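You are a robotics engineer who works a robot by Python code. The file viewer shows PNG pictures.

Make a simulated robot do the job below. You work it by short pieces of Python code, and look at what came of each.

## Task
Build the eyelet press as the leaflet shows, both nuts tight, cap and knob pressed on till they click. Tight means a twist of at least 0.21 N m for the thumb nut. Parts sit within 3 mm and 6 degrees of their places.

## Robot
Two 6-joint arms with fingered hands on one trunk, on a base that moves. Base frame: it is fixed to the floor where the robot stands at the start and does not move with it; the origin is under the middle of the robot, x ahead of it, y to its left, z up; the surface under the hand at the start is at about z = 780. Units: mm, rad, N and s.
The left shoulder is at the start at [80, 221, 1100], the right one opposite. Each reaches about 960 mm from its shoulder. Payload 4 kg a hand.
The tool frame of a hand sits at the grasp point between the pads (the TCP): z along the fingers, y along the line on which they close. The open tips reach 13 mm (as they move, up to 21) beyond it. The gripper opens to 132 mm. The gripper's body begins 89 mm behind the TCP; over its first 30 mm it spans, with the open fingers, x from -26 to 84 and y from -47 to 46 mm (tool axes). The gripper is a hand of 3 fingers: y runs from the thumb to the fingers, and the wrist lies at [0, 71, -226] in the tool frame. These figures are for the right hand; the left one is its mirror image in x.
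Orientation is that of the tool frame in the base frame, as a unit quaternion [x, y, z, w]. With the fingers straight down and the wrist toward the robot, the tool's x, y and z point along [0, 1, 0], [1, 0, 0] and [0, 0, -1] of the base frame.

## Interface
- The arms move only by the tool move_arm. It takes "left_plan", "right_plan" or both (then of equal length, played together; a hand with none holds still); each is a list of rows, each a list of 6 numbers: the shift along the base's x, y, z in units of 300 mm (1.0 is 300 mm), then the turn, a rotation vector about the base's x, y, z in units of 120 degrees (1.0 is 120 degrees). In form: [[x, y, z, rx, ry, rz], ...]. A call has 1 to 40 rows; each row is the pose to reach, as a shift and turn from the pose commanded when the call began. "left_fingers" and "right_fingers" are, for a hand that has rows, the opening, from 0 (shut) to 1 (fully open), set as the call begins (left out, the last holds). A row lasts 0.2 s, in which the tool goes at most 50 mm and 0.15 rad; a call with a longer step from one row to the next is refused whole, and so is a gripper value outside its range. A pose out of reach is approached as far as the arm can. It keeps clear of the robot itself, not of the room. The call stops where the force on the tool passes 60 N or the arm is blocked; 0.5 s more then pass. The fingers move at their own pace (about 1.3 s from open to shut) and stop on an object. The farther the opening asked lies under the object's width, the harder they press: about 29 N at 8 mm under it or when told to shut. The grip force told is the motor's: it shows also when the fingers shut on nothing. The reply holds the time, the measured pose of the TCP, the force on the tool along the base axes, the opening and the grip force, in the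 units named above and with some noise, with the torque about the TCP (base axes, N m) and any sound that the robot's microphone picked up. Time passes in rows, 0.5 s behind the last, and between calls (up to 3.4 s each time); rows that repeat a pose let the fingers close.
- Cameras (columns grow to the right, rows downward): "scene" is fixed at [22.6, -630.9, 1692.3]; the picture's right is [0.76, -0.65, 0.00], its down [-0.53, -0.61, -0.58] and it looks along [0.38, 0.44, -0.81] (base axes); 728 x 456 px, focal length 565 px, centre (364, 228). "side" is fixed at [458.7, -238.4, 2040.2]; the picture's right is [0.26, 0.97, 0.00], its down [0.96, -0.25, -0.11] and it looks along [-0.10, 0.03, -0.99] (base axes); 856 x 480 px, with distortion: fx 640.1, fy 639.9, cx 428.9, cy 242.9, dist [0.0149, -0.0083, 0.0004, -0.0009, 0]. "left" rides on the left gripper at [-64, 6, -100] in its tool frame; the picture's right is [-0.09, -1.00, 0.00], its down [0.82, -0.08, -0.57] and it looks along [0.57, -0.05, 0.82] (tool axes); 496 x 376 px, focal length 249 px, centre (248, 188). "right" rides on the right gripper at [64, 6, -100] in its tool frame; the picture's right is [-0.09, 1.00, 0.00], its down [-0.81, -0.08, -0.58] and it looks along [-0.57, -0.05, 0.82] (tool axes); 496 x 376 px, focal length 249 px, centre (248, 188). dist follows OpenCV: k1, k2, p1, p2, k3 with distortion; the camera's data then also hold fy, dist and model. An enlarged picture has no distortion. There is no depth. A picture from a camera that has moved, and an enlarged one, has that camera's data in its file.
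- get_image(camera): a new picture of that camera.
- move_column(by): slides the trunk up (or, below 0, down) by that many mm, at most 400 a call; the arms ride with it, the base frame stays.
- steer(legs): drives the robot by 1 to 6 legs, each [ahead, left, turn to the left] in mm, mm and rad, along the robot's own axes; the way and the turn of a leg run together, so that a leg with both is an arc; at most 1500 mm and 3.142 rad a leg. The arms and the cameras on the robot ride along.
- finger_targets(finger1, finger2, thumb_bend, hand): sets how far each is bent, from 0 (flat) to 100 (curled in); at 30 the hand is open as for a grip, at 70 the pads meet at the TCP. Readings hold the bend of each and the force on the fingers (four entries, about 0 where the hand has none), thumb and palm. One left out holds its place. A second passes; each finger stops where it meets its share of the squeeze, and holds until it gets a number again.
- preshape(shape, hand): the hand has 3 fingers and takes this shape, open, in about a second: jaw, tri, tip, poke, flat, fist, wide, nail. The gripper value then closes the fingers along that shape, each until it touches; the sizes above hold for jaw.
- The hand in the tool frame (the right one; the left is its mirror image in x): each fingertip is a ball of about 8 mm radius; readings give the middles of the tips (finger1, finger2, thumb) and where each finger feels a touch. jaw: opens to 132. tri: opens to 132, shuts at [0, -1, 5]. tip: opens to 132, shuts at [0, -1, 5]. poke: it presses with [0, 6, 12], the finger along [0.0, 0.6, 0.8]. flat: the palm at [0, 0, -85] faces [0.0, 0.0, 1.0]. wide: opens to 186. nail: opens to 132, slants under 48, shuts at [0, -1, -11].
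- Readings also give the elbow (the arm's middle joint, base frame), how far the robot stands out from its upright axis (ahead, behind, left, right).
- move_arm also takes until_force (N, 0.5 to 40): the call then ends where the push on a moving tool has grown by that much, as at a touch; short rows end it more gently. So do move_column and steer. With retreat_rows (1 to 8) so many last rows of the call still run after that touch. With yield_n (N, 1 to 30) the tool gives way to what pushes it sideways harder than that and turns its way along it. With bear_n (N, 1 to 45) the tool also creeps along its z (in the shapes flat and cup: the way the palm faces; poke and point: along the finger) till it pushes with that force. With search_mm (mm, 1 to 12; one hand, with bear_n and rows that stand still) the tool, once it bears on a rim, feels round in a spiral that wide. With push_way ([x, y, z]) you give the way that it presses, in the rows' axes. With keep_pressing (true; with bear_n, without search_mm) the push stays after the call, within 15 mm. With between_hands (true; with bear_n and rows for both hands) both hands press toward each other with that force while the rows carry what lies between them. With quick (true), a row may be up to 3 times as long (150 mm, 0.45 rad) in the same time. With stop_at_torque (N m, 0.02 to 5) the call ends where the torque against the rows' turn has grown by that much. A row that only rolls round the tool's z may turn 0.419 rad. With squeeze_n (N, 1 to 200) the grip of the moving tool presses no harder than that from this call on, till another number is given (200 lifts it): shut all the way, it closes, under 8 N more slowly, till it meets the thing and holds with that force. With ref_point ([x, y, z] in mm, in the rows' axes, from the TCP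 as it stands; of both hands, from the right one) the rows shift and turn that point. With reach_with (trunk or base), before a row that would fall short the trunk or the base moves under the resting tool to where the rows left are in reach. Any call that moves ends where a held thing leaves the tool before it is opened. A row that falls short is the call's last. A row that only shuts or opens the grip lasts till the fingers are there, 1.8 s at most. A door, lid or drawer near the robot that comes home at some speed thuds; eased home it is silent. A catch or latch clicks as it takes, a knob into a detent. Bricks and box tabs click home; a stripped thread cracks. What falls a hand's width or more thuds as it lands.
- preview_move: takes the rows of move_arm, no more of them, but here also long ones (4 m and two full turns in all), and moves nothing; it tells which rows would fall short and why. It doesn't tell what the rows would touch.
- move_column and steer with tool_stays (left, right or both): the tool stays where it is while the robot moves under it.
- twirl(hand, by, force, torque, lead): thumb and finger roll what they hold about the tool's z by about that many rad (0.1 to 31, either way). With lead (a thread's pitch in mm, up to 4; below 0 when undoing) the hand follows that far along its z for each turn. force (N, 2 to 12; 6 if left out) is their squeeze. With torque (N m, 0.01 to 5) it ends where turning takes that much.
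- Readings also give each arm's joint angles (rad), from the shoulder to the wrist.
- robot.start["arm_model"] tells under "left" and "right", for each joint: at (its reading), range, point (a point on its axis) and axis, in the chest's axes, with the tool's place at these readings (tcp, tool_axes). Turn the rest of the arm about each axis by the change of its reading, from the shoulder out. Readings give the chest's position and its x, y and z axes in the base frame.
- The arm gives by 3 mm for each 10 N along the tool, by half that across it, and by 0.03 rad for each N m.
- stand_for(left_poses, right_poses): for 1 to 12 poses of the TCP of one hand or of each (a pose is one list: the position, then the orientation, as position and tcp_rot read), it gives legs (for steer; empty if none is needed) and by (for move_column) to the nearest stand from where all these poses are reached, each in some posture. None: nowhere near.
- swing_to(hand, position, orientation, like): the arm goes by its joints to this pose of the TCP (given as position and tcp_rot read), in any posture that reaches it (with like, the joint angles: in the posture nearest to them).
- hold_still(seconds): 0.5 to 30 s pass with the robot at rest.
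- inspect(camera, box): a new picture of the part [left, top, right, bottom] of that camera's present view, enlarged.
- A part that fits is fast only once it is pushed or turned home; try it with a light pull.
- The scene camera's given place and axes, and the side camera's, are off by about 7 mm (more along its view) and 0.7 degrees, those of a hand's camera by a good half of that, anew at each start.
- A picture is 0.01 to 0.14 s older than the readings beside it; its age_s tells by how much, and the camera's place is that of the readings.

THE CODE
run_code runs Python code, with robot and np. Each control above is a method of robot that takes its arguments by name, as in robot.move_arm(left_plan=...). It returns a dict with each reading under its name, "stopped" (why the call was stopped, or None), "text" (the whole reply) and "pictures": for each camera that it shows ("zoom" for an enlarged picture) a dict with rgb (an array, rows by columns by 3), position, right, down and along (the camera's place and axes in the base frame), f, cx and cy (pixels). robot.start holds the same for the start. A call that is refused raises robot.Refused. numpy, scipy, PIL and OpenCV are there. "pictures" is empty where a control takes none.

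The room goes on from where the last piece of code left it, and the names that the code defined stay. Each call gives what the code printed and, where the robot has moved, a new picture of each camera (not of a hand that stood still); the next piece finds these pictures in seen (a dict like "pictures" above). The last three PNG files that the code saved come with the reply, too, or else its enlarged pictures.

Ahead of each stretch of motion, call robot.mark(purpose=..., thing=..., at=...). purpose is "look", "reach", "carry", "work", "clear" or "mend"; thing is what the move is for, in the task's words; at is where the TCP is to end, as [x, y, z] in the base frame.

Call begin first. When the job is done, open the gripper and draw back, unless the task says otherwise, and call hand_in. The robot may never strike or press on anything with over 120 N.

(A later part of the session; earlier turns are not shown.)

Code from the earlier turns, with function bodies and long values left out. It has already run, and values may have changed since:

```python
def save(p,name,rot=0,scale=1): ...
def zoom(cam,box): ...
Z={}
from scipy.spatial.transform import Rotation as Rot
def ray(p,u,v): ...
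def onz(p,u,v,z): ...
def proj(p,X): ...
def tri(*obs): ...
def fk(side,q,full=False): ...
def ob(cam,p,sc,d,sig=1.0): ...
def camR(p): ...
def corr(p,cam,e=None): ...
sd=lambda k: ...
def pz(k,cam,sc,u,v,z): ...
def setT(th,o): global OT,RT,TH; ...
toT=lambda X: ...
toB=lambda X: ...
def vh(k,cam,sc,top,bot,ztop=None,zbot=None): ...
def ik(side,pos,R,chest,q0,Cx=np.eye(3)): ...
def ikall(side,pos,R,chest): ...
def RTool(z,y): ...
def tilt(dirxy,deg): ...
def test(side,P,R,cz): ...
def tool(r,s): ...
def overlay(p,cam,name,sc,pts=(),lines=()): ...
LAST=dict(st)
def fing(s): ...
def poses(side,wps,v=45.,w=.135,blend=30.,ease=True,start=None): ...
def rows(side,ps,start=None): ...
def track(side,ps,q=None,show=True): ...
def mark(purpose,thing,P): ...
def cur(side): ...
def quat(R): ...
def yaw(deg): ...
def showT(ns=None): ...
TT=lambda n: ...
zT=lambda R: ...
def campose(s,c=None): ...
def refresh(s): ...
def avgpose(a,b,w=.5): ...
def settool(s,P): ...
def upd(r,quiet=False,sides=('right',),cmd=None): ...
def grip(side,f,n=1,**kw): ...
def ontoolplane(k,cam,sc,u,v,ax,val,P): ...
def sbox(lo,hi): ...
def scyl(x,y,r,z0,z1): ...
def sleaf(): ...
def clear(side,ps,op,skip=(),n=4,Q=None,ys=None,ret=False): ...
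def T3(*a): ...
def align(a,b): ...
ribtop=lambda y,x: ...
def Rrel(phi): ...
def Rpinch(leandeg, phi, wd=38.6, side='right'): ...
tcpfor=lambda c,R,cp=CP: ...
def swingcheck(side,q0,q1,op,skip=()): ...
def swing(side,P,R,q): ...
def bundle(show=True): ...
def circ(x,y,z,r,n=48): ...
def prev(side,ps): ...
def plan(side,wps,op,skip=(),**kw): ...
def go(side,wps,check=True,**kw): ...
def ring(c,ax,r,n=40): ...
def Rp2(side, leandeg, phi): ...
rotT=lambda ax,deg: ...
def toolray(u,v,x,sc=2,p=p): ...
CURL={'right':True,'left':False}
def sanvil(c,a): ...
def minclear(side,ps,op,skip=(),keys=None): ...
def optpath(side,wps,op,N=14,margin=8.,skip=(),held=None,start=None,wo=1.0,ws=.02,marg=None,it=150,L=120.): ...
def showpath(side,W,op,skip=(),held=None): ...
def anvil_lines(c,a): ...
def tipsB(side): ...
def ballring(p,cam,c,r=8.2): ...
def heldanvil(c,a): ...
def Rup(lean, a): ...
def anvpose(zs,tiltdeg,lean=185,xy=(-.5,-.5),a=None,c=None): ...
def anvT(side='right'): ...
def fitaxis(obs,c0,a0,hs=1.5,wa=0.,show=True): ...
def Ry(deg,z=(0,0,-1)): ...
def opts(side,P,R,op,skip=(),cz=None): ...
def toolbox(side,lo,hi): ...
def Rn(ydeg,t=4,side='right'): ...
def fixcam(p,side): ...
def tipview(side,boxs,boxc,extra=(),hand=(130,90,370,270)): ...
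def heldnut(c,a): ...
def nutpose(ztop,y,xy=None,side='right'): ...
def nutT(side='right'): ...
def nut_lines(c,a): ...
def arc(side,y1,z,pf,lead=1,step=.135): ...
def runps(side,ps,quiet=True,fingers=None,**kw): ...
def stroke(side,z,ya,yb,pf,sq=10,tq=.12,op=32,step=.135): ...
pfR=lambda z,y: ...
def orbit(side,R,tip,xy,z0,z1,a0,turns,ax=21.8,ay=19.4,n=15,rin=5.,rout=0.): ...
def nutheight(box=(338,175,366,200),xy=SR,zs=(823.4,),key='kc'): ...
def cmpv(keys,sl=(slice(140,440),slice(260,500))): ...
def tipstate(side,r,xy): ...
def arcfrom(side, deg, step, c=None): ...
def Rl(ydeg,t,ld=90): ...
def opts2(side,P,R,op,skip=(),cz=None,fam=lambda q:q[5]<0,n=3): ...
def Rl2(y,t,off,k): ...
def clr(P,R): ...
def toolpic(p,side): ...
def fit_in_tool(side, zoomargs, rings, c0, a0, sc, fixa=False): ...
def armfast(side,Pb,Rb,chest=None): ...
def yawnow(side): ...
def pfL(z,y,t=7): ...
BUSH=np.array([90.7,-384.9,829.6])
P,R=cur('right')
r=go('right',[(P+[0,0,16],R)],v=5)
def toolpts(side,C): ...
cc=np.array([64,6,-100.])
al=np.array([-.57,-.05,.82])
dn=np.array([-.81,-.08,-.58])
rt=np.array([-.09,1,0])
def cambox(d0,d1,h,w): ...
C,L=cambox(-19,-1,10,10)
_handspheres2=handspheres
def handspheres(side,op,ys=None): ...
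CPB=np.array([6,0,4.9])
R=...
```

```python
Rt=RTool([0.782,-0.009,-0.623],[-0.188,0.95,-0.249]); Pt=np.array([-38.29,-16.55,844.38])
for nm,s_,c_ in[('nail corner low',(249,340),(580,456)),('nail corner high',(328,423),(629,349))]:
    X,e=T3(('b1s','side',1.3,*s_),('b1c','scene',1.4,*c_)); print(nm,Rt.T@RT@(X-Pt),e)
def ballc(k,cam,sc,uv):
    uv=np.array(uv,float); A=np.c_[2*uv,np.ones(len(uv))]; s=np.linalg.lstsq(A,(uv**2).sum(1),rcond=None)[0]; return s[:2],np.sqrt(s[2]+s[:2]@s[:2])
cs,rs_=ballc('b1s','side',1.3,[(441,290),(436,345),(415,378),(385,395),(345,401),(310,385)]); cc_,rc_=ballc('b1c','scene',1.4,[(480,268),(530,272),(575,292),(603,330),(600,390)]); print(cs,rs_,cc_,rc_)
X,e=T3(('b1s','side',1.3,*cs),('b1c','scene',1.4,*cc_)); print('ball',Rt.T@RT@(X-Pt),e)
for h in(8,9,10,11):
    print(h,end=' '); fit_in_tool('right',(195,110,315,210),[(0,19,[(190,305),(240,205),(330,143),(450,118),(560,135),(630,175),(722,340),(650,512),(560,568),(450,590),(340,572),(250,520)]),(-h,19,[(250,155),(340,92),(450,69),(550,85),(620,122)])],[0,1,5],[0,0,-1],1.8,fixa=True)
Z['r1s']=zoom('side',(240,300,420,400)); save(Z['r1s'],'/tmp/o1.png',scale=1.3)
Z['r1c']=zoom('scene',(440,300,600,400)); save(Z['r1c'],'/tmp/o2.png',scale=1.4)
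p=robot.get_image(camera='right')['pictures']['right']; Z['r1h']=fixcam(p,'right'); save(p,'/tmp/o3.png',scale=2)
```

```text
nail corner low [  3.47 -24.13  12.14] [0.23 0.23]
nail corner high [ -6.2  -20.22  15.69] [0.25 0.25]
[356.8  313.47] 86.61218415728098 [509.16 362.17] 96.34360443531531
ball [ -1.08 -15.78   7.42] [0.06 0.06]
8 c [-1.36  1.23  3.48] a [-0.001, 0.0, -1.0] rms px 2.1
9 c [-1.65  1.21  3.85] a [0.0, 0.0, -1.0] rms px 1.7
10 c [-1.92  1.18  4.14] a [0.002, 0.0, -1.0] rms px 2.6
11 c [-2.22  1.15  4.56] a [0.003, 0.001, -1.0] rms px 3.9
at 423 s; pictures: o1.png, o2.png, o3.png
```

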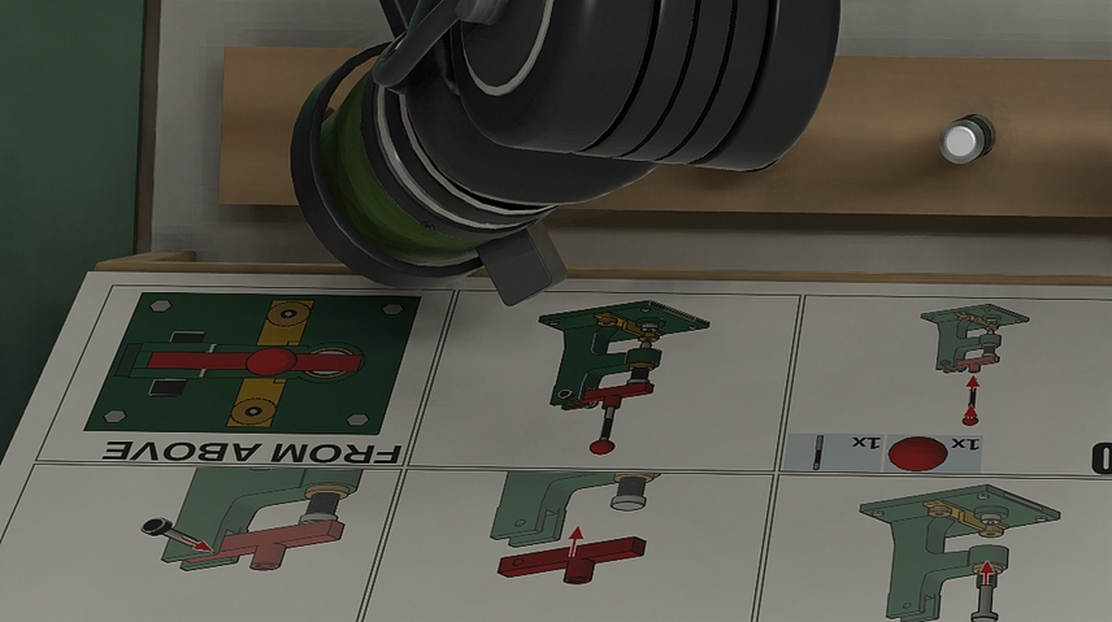

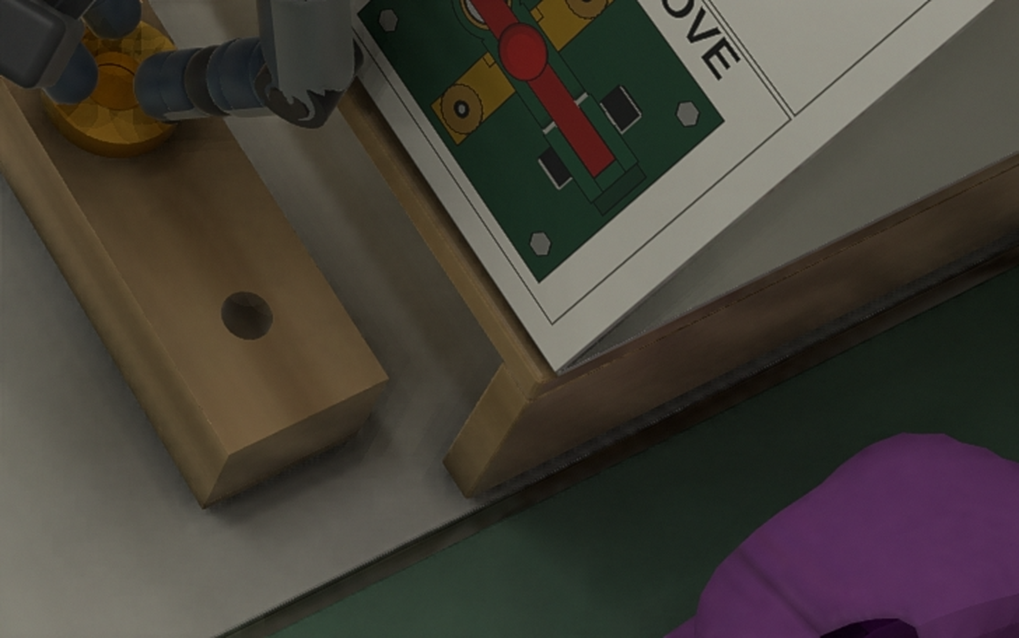

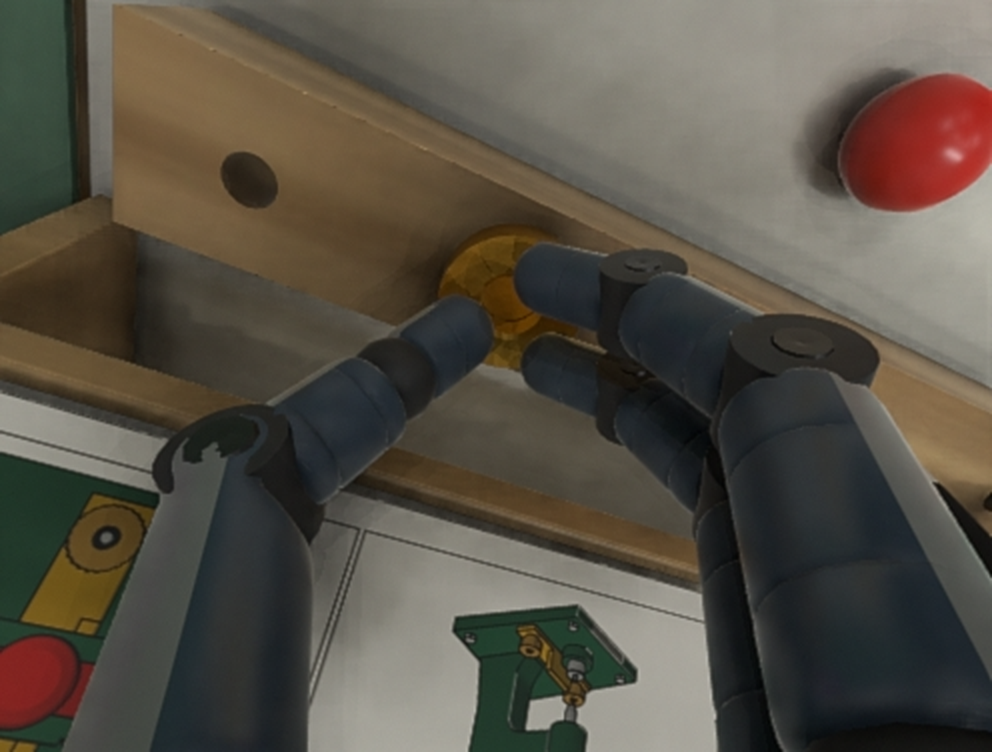

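```python
Rb=Rpinch(181,73,wd=49); Pb=tcpfor([90.7,-384.9,828.6],Rb,CPB); print(Pb,*opts2('right',Pb,Rb,42,('bush',),n=5))
for lean in(185,195,205,215):
    R=Rpinch(lean,73,wd=49)
    print('head',lean,opts2('right',tcpfor([0,0,982],R,CPB),R,33)[0],*opts2('right',tcpfor([0,0,939.3],R,CPB),R,33))
P,R=cur('right')
W=optpath('right',[(Pb+[-14,0,24],Rb)],42,N=12,margin=14,start=(P+[-3,0,10],R),it=60,ws=.01,marg={'bush':8,'rack':8})
showpath('right',W,42)
ps=plan('right',[(P+[-3,0,10],R)]+W+[(Pb+[-2,0,13],Rb)],42,v=25,w=.11,blend=6)
```

```text
[  87.78 -386.49  835.6 ] [0.48, -0.36, 1.4, -1.79, -0.46, 0.43] [('rack', -1.4, 'nail'), ('table', 6.5, 'cam'), ('pin', 9.3, 'f1'), ('leaf', 23.1, 'nail'), ('knob', 45.2, 'f1')]
head 185 [-1.07, -0.1, 1.66, -1.15, -1.93, 0.15] [-1.07, -0.08, 1.51, -1.12, -1.87, 0.27] [('head', 0.0, 'thtip'), ('arm', 7.8, 'nail'), ('col', 62.4, 'nail')]
head 195 [-1.05, -0.2, 1.76, -1.18, -1.75, 0.08] [-1.05, -0.18, 1.61, -1.16, -1.7, 0.19] [('head', 0.0, 'thtip'), ('arm', 4.4, 'nail'), ('col', 59.4, 'nail')]
head 205 [-1.0, -0.3, 1.84, -1.19, -1.54, 0.01] [-1.0, -0.28, 1.69, -1.19, -1.49, 0.12] [('head', 0.0, 'thtip'), ('arm', 1.7, 'nail'), ('col', 54.9, 'nail')]
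head 215 [-0.92, -0.39, 1.9, -1.18, -1.29, -0.07] [-0.92, -0.36, 1.76, -1.22, -1.24, 0.05] [('head', 0.0, 'thtip'), ('arm', 0.7, 'nail'), ('col', 51.3, 'nail')]
[  89.6 -391.3  857.7] [ 0.16  0.05 -0.99] [-0.44  0.9  -0.03] [(14.8, 'bush', 'f1tip'), (14.8, 'pin', 'f2'), (16.6, 'leaf', 'th')]
[  90.8 -394.9  859.1] [ 0.33  0.08 -0.94] [-0.38  0.92 -0.05] [(11.9, 'bush', 'nail'), (17.6, 'rack', 'nail'), (18.5, 'pin', 'f2')]
[  92.6 -398.   860.3] [ 0.48  0.1  -0.87] [-0.31  0.95 -0.06] [(8.2, 'bush', 'nail'), (16.9, 'rack', 'nail'), (18.1, 'leaf', 'nail')]
[  94.8 -400.6  861. ] [ 0.61  0.11 -0.79] [-0.25  0.97 -0.05] [(7.7, 'bush', 'nail'), (15.8, 'leaf', 'nail'), (16.9, 'rack', 'nail')]
[  96.9 -402.6  860.8] [ 0.72  0.11 -0.69] [-0.18  0.98 -0.04] [(7.8, 'bush', 'nail'), (14.2, 'leaf', 'nail'), (17.0, 'rack', 'nail')]
[  98.8 -404.   859.9] [ 0.81  0.1  -0.58] [-0.13  0.99 -0.01] [(7.8, 'bush', 'nail'), (13.4, 'leaf', 'nail'), (17.0, 'rack', 'nail')]
[ 100.3 -404.4  858.4] [ 0.88  0.09 -0.48] [-0.08  1.    0.02] [(7.9, 'bush', 'nail'), (13.1, 'leaf', 'nail'), (17.1, 'rack', 'nail')]
[ 101.6 -403.9  856.9] [ 0.92  0.07 -0.38] [-0.06  1.    0.06] [(8.2, 'bush', 'f1tip'), (13.0, 'leaf', 'nail'), (17.4, 'rack', 'f1tip')]
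[ 102.1 -402.2  855.1] [ 0.95  0.06 -0.3 ] [-0.03  0.99  0.1 ] [(7.6, 'bush', 'f1tip'), (12.7, 'leaf', 'nail'), (16.8, 'rack', 'f1tip')]
[ 100.2 -399.2  853.6] [ 0.97  0.05 -0.24] [-0.02  0.99  0.14] [(7.3, 'bush', 'f1tip'), (14.2, 'leaf', 'nail'), (16.2, 'table', 'cam')]
[  92.1 -394.1  853.7] [ 0.97  0.04 -0.24] [0.   0.98 0.18] [(9.1, 'bush', 'f1tip'), (14.3, 'pin', 'f1'), (16.3, 'table', 'cam')]
[  73.8 -386.5  859.6] [ 0.96  0.04 -0.29] [0.03 0.97 0.23] [(16.5, 'pin', 'nail'), (17.6, 'bush', 'thtip'), (22.6, 'rack', 'nail')]
17 rows, max err 0.0 qmin [ 0.38 -0.41  1.4  -2.06 -1.19 -2.08] qmax [ 0.59 -0.07  1.77 -0.56 -0.33  0.54] qend [ 0.49 -0.38  1.46 -1.72 -0.44  0.35] max dq 0.42
clear: [('bush', (6.9, 'thtip', 16)), ('pin', (10.5, 'f1', 16)), ('rack', (11.6, 'nail', 16)), ('leaf', (12.2, 'th', 0)), ('table', (19.5, 'cam', 16)), ('knob', (54.5, 'f1', 16))]
preview: every row is in reach
at 423 s; pictures: scene, side
```

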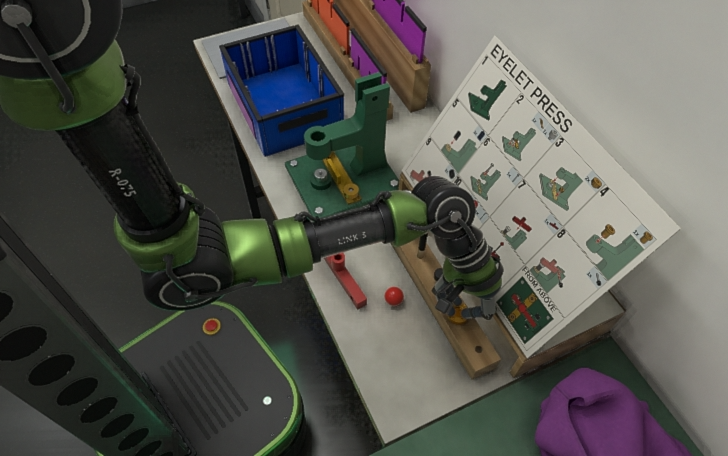

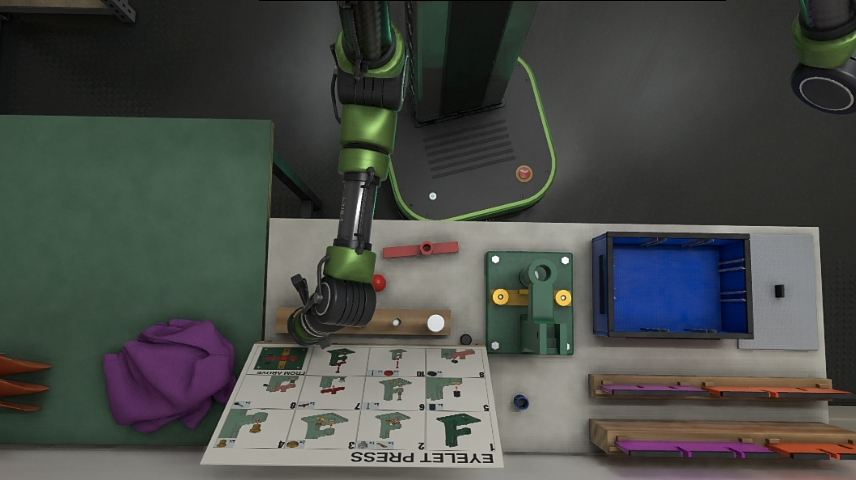

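```python
Rb=Rpinch(177,73,wd=49); Pb=tcpfor([90.7,-384.9,828.6],Rb,CPB)
Rm=Rot.from_rotvec(Rot.from_matrix(Rb@R.T).as_rotvec()*.15).as_matrix()@R
wp=[(P+[0,0,13],Rm),(Pb+[0,-1,21],Rb),(Pb+[0,0,11],Rb)]
ps=plan('right',wp,43,v=22,w=.1,blend=8)
if prev('right',ps).startswith('every'):
    mark('mend','bush',Pb)
    r=runps('right',ps,quiet=False,fingers=43/132,squeeze_n=29); fing('right')
    tipview('right',(295,295,365,345),(425,285,490,345),[circ(*BUSH,19),circ(90.7,-384.9,820.6,19)],hand=(160,80,350,220))
```

```text
17 rows, max err 0.0 qmin [ 0.38 -0.4   1.44 -1.62 -1.16 -2.04] qmax [ 0.5  -0.07  1.77 -0.57 -0.51  0.32] qend [ 0.4  -0.37  1.44 -1.62 -0.58  0.32] max dq 0.26
clear: [('bush', (5.8, 'thtip', 16)), ('pin', (6.2, 'f2', 0)), ('leaf', (8.4, 'th', 0)), ('rack', (9.5, 'nail', 16)), ('table', (17.5, 'cam', 16)), ('knob', (53.3, 'f1', 16))]
preview: every row is in reach
t 427.4 stopped: None
right T [  87.52 -385.41  847.84] z [0.956, -0.024, -0.291] y [0.096, 0.967, 0.235] F [-0.2   0.36 -0.2 ] M [ 0.01 -0.05  0.01] open 43.4 grip 0.0 q [ 0.4  -0.38  1.45 -1.63 -0.58  0.33]
  > right joints allow a turn about the tool's z of: [4.538, -1.047]
  > stops so far: 1, the hardest at 61 N
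right bend [57.0, 57.0, 56.0] ff [0.0, 0.0, 0.0, 0.0, 0.0, 0.0] tips [[12.0, 28.7, 5.6], [-12.5, 30.2, 4.6], [0.5, -31.1, 4.0]]
at 427 s; pictures: scene, right, side, vs.png, vc.png, vh.png
```

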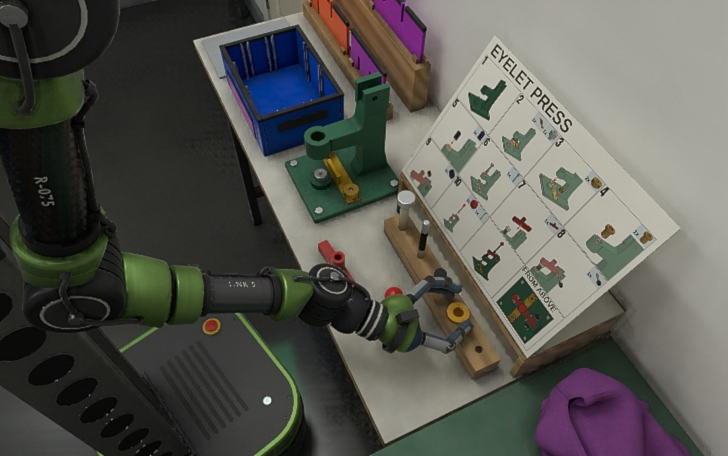

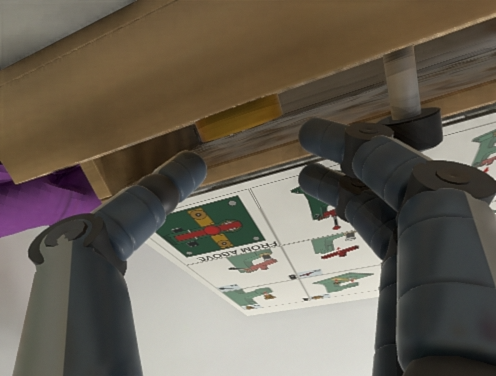

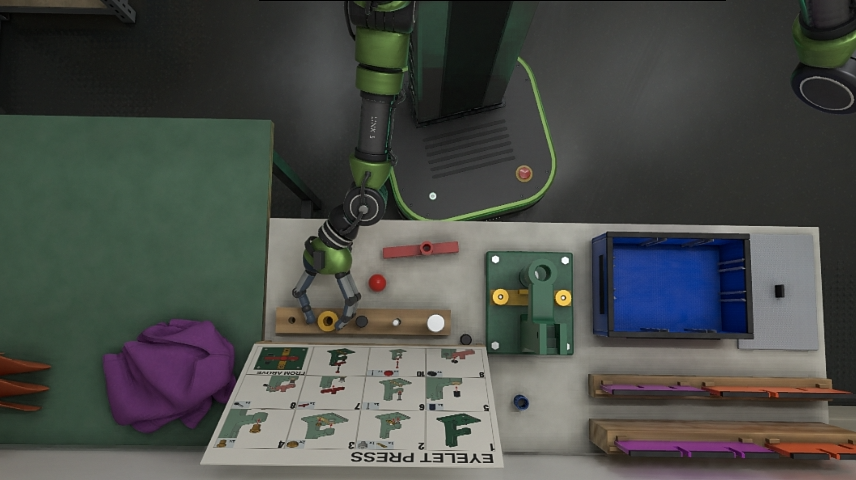

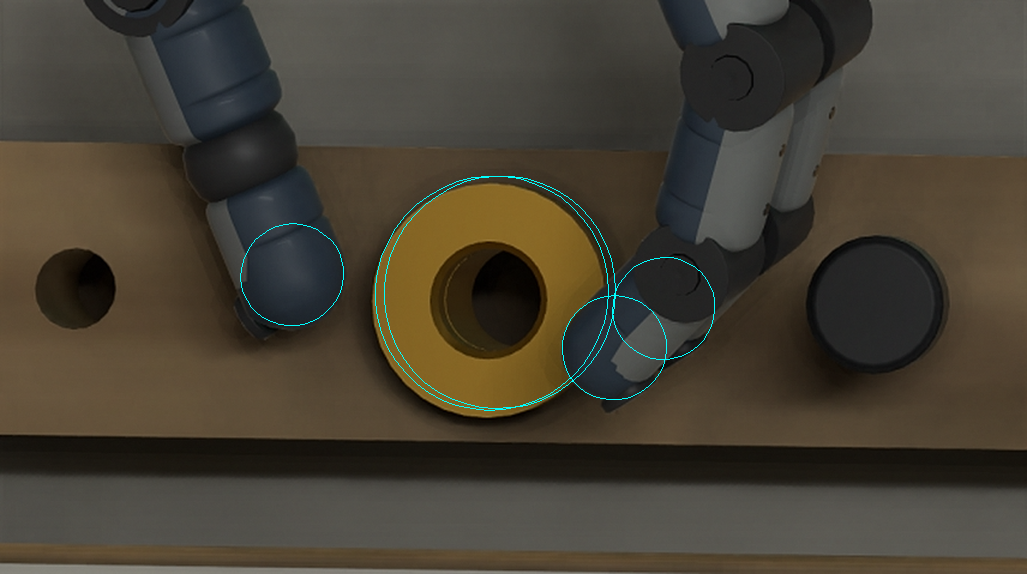

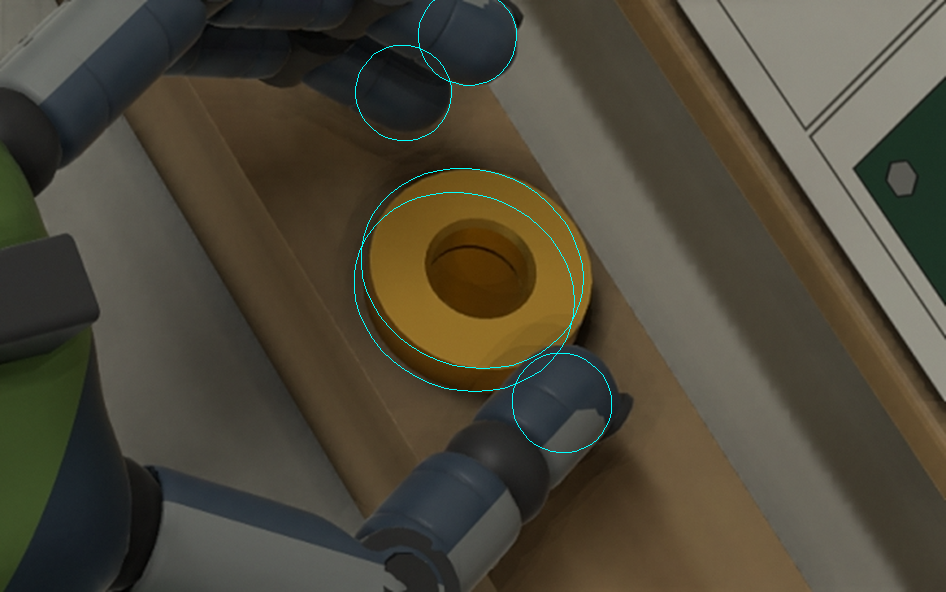

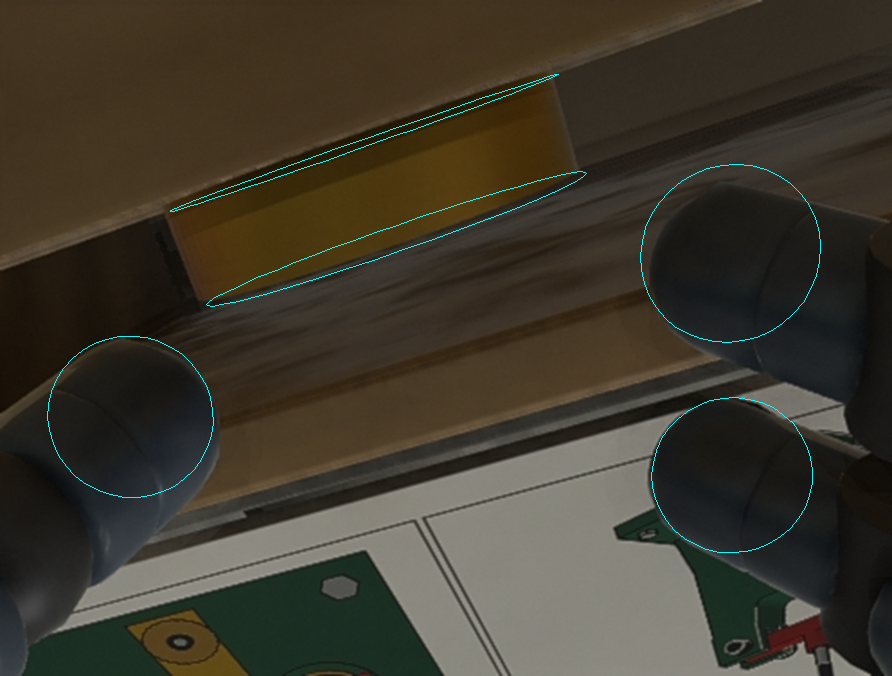

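```python
print(toT(tipsB('right')))
Pb=tcpfor([91.9,-385.3,828.6],Rb,CPB)
r=go('right',[(Pb+[0,0,4],Rb),(Pb+[0,0,-5],Rb)],v=2.2,blend=1,until_force=4); fing('right'); print(toT(tipsB('right')))
tipview('right',(295,295,365,345),None,[circ(91.9,-385.4,829.6,19),circ(91.9,-385.4,820.6,19)],hand=(160,80,350,220))
```

```text
[[  92.45 -355.33  840.99]
 [  98.41 -360.04  864.36]
 [  88.28 -416.04  838.11]]
t 429.7 stopped: stopped in row 9 (right hand): the force on the tool changed by as much as was asked; the commanded pose now lies on the row's line, as far along as the tool got
right T [  88.9  -387.59  837.01] z [0.956, -0.027, -0.291] y [0.098, 0.968, 0.232] F [-0.5  -0.45  1.7 ] M [-0.06 -0.03 -0.01] open 42.2 grip 0.1 q [ 0.4  -0.36  1.4  -1.68 -0.58  0.39]
  > right_touch: [-, -, [5.7, -32.4, 12.2]]
  > right joints allow a turn about the tool's z of: [4.538, -1.047]
  > stops so far: 1, the hardest at 61 N
  > stopped in row 9 (right hand): the force on the tool changed by as much as was asked; the commanded pose now lies on the row's line, as far along as the tool got
right bend [57.0, 57.0, 57.0] ff [0.0, 0.0, 0.0, 0.0, 1.9, 0.0] tips [[12.0, 28.7, 5.6], [-12.5, 30.2, 4.6], [0.3, -30.2, 3.4]]
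[[  93.77 -356.96  830.89]
 [  99.71 -361.61  854.27]
 [  89.11 -416.84  828.75]]
at 430 s; pictures: scene, right, side, vs.png, vh.png
```

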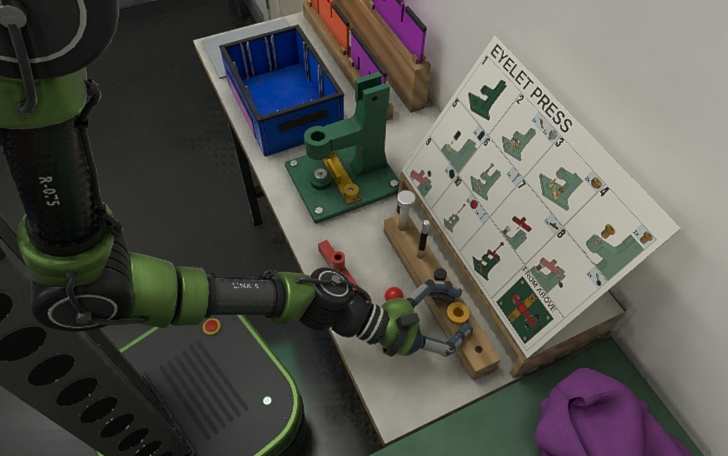

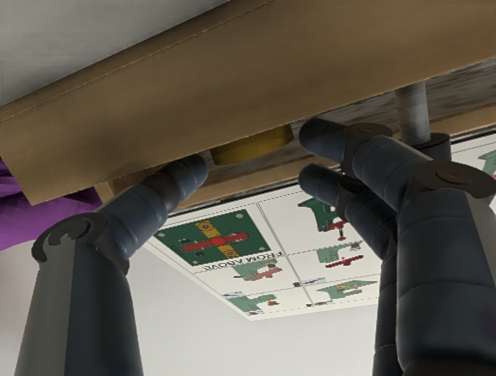

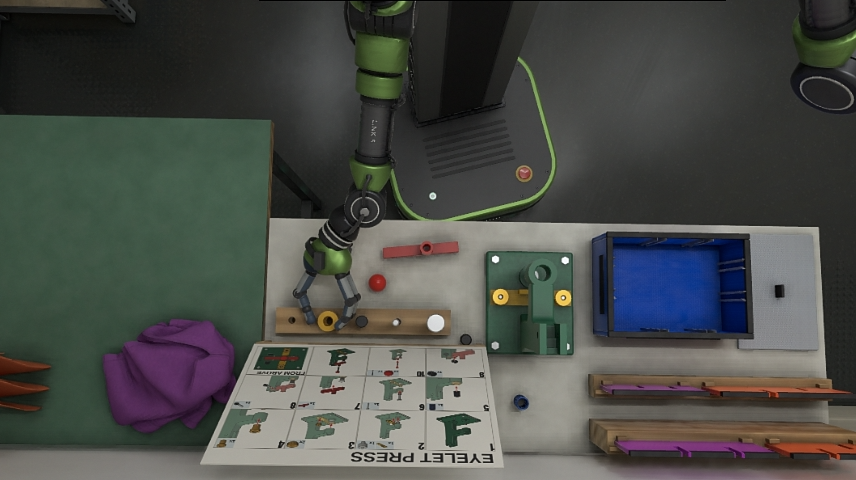

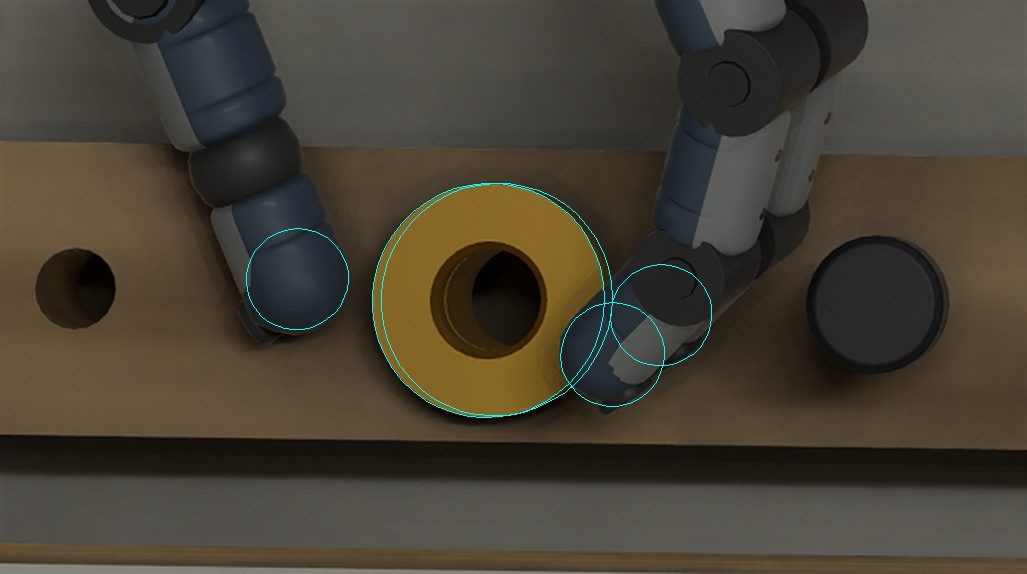

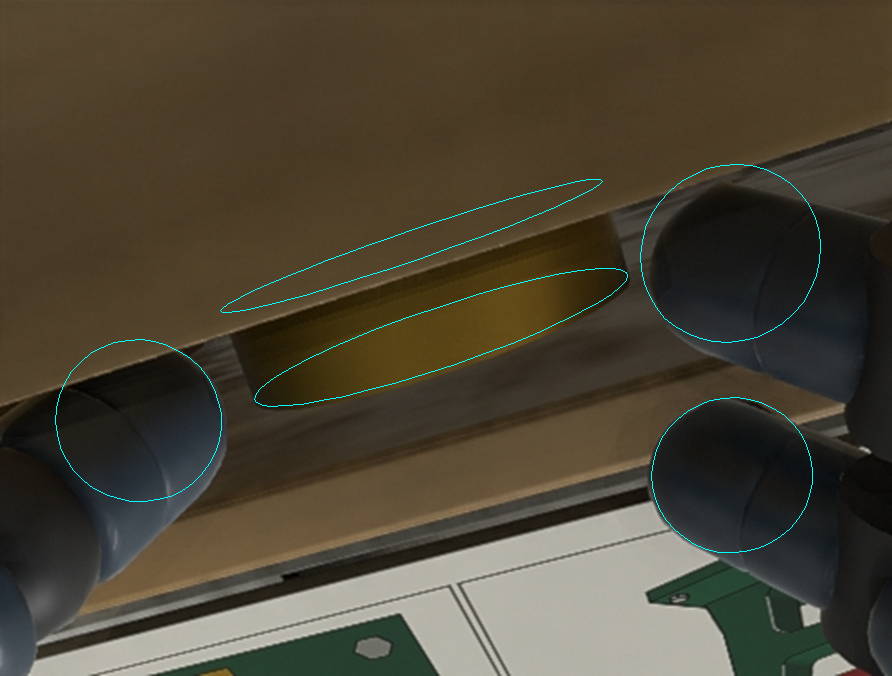

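```python
P,R=cur('right'); th=toT(tipsB('right'))[2]; zt=zT(R); Rr=rotT([1,0,0],-2.8); R2=Rr@R
P2=th+RT.T@Rr@RT@(P-th)+[0.4,0,-1.7]
print(toT(np.array(LAST['right_fingertips'])@R2.T+toB(P2)))
clear('right',[(toB(P2),R2)],37,('bush',))
r=go('right',[(P2,R2)],v=1,w=.02,fingers=36.5/132,hold=2,ease=False); fing('right'); print(toT(tipsB('right')))
tipview('right',(295,295,365,345),None,[circ(91.9,-385.4,829.6,19)],hand=(160,80,350,220))
```

```text
[[  94.17 -356.93  826.26]
 [ 100.11 -360.43  849.84]
 [  89.51 -416.84  827.05]]
clear: [('rack', (-2.3, 'f1tip', 0)), ('table', (3.3, 'cam', 0)), ('pin', (8.2, 'f1', 0)), ('leaf', (21.3, 'nail', 0))]
t 431.4 stopped: None
right T [  89.05 -385.65  834.03] z [0.957, -0.04, -0.288] y [0.098, 0.977, 0.19] F [-0.47  0.18  3.7 ] M [ 0.06 -0.03  0.  ] open 34.5 grip 0.4 q [ 0.38 -0.35  1.37 -1.72 -0.63  0.41]
  > right_mean force: [-0.72, 0.61, 2.87]
  > right_touch: [[15.3, 23.6, 10.5], -, [3.0, -20.3, 4.7]]
  > right joints allow a turn about the tool's z of: [4.712, -1.047]
  > stops so far: 1, the hardest at 61 N
right bend [59.0, 60.0, 60.0] ff [3.4, 0.0, 0.1, 0.1, 1.6, 0.0] tips [[11.4, 25.3, 4.8], [-12.0, 24.3, 5.3], [-0.5, -24.8, 4.5]]
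[[  93.16 -359.78  826.55]
 [  99.97 -365.61  848.19]
 [  91.22 -411.2   828.48]]
at 431 s; pictures: scene, right, side, vs.png, vh.png
```

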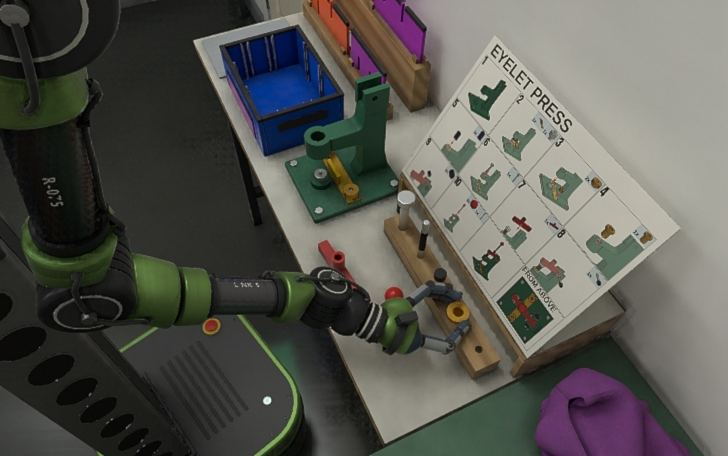

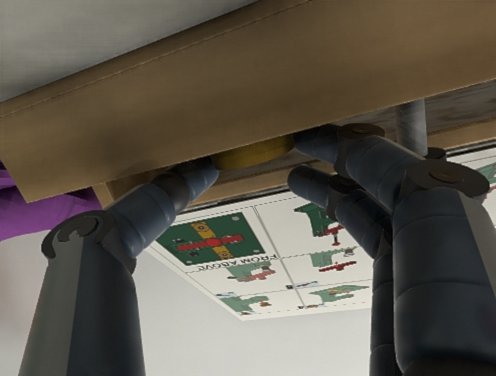

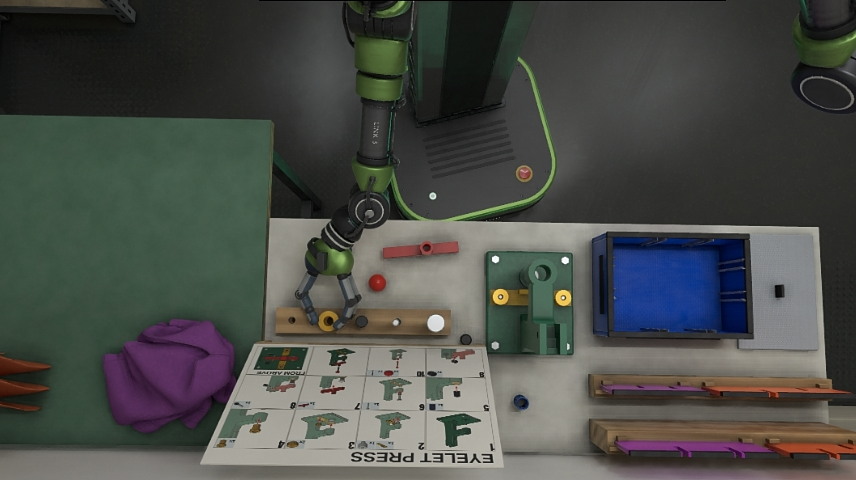

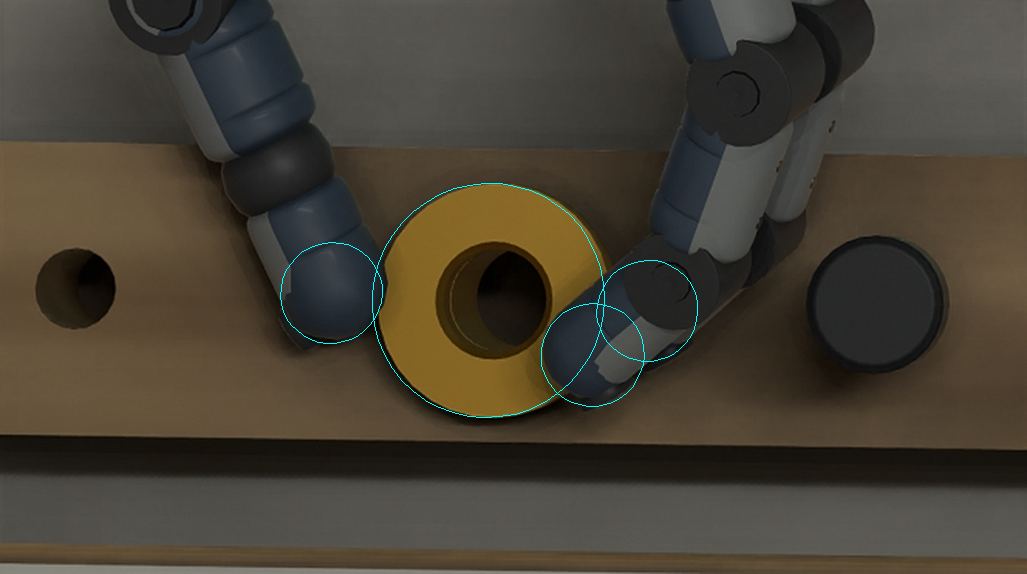

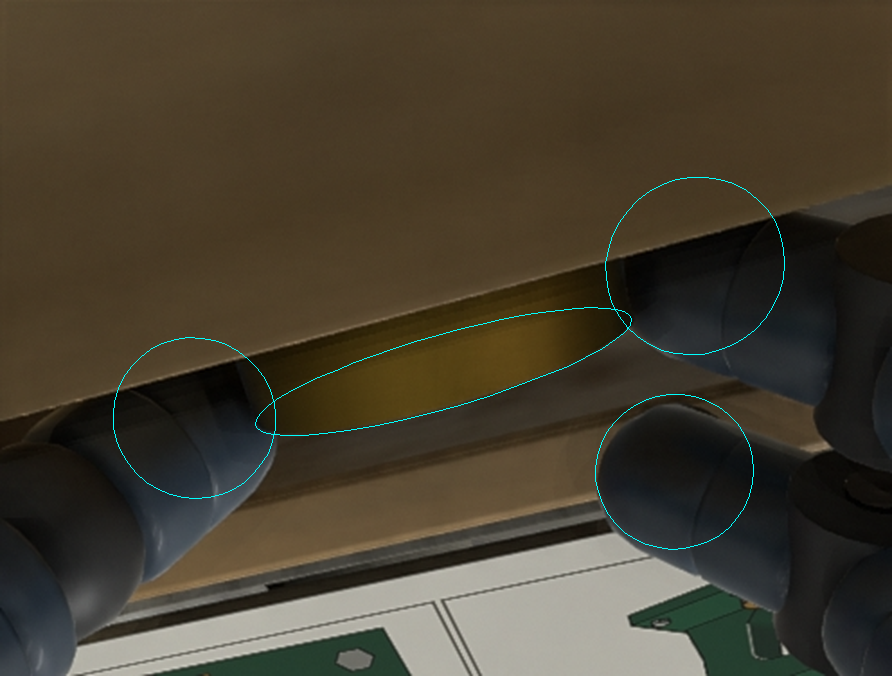

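```python
r=upd(robot.finger_targets(hand='right',finger1=63.3,thumb_bend=62.8)); fing('right'); print(toT(tipsB('right')))
Z['b7']=zoom('right',(190,100,330,205)); save(Z['b7'],'/tmp/b7.png',scale=1.6)
mark('carry','bush',(0,0,946))
P,R=cur('right')
r=go('right',[(P+[0,0,14],R)],v=3.5); fing('right')
Z['b8']=zoom('right',(190,100,330,205)); save(Z['b8'],'/tmp/b8.png',scale=1.6)
```

```text
t 432.6 stopped: None
right T [  88.35 -386.43  834.84] z [0.957, -0.039, -0.288] y [0.098, 0.976, 0.193] F [-1.26 -2.21  4.4 ] M [ 0.15 -0.02  0.  ] open 34.2 grip 9.5 q [ 0.38 -0.35  1.37 -1.73 -0.63  0.41]
  > right_mean force: [-2.02, -0.22, 4.06]
  > right_touch: [[12.3, 23.2, 9.8], -, [1.3, -15.2, 2.9]]
  > stops so far: 1, the hardest at 61 N
right bend [58.0, 60.0, 60.0] ff [10.4, 0.0, 0.0, 0.0, 8.3, 0.1] tips [[12.0, 25.7, 7.9], [-11.6, 25.1, 5.8], [0.3, -21.0, 1.6]]
[[  95.15 -359.1   826.26]
 [  99.53 -364.62  848.89]
 [  87.74 -406.94  830.05]]
t 434.2 stopped: stopped in row 6 (right hand): the held thing left the tool; the commanded pose is now the measured one
right T [  88.45 -386.15  846.1 ] z [0.957, -0.04, -0.288] y [0.099, 0.976, 0.192] F [-0.87  0.9   4.5 ] M [ 0.08 -0.04  0.03] open 23.7 grip 2.2 q [ 0.38 -0.37  1.42 -1.68 -0.62  0.36]
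  > right_touch: [[15.8, 14.1, 15.5], -, -]
  > right joints allow a turn about the tool's z of: [4.712, -1.047]
  > stops so far: 1, the hardest at 61 N
  > stopped in row 6 (right hand): the held thing left the tool; the commanded pose is now the measured one
right bend [65.0, 60.0, 62.0] ff [4.5, 0.1, 0.1, 0.0, 0.1, 0.0] tips [[11.6, 14.9, 6.2], [-11.6, 25.1, 5.8], [-0.5, -22.4, 4.2]]
at 434 s; pictures: scene, right, side, b7.png, b8.png
```

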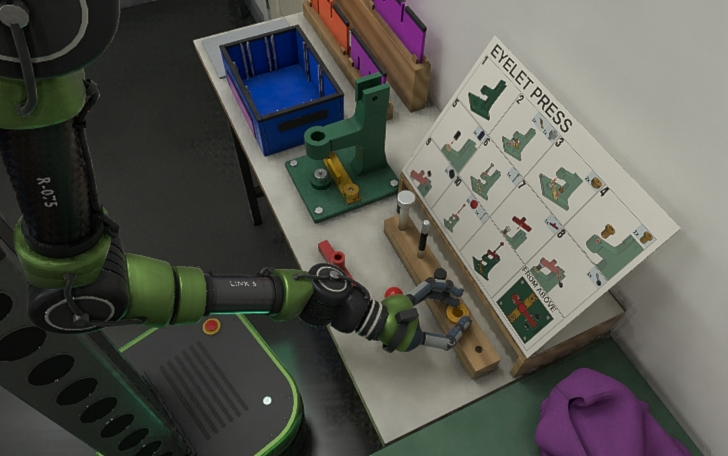

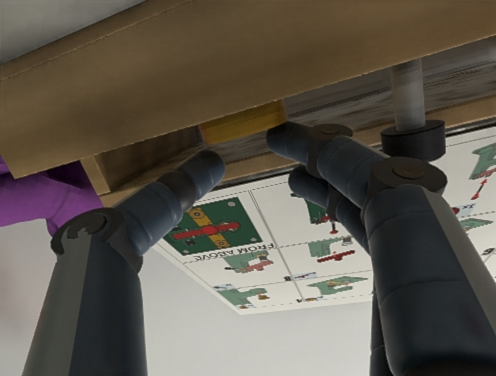

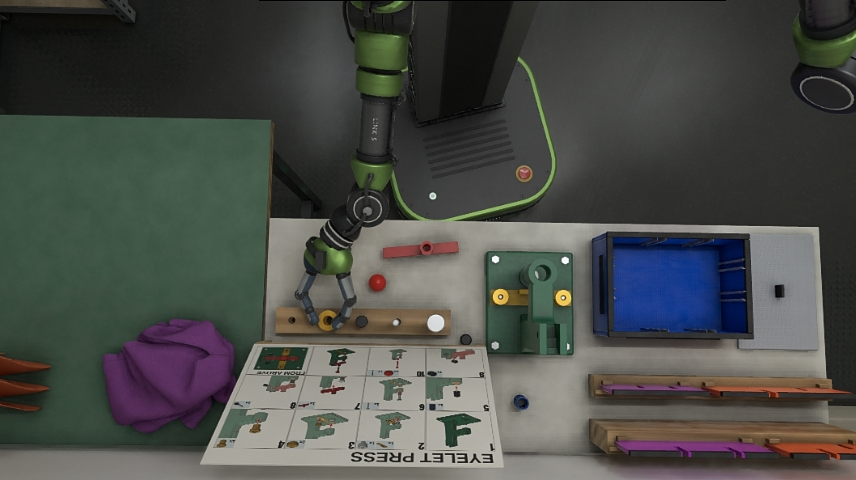

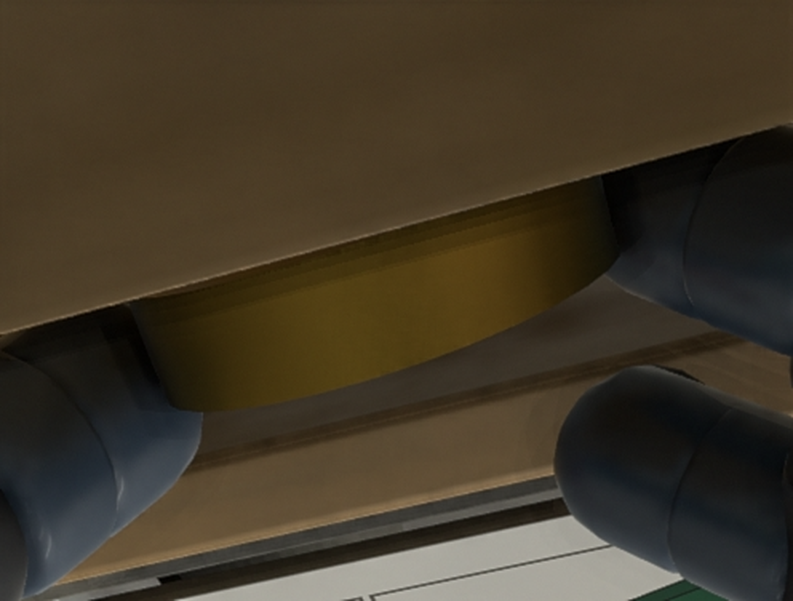

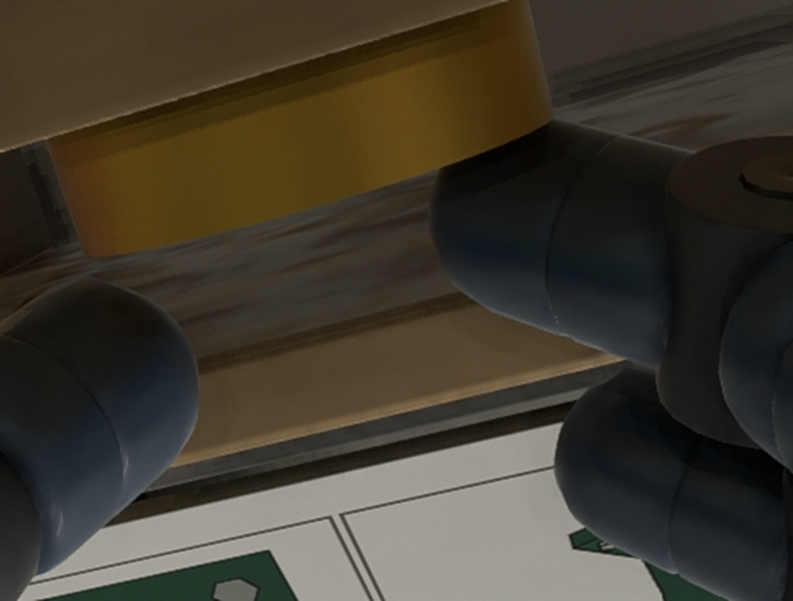

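```python
mark('mend','bush',Pb)
Rb=Rpinch(177,73,wd=47.5); P,R=cur('right')
r=go('right',[(P+[0,0,2.5],R)],v=1.5,fingers=42/132,hold=1,ease=False,quiet=True)
Z['b9']=zoom('side',(305,303,355,340)); overlay(Z['b9'],'side','/tmp/o1.png',1.2,lines=[circ(91.9,-385.4,829.6,19),circ(91.9,-385.4,829.6,9.7)]+[ballring(Z['b9'],'side',c) for c in tipsB('right')])
print(cur('right')[0],toT(tipsB('right')))
```

```text
[  88.31 -386.04  847.74] [[  92.37 -354.88  840.24]
 [  99.17 -360.8   862.82]
 [  89.36 -415.05  841.11]]
at 435 s; pictures: scene, right, side, o1.png
```

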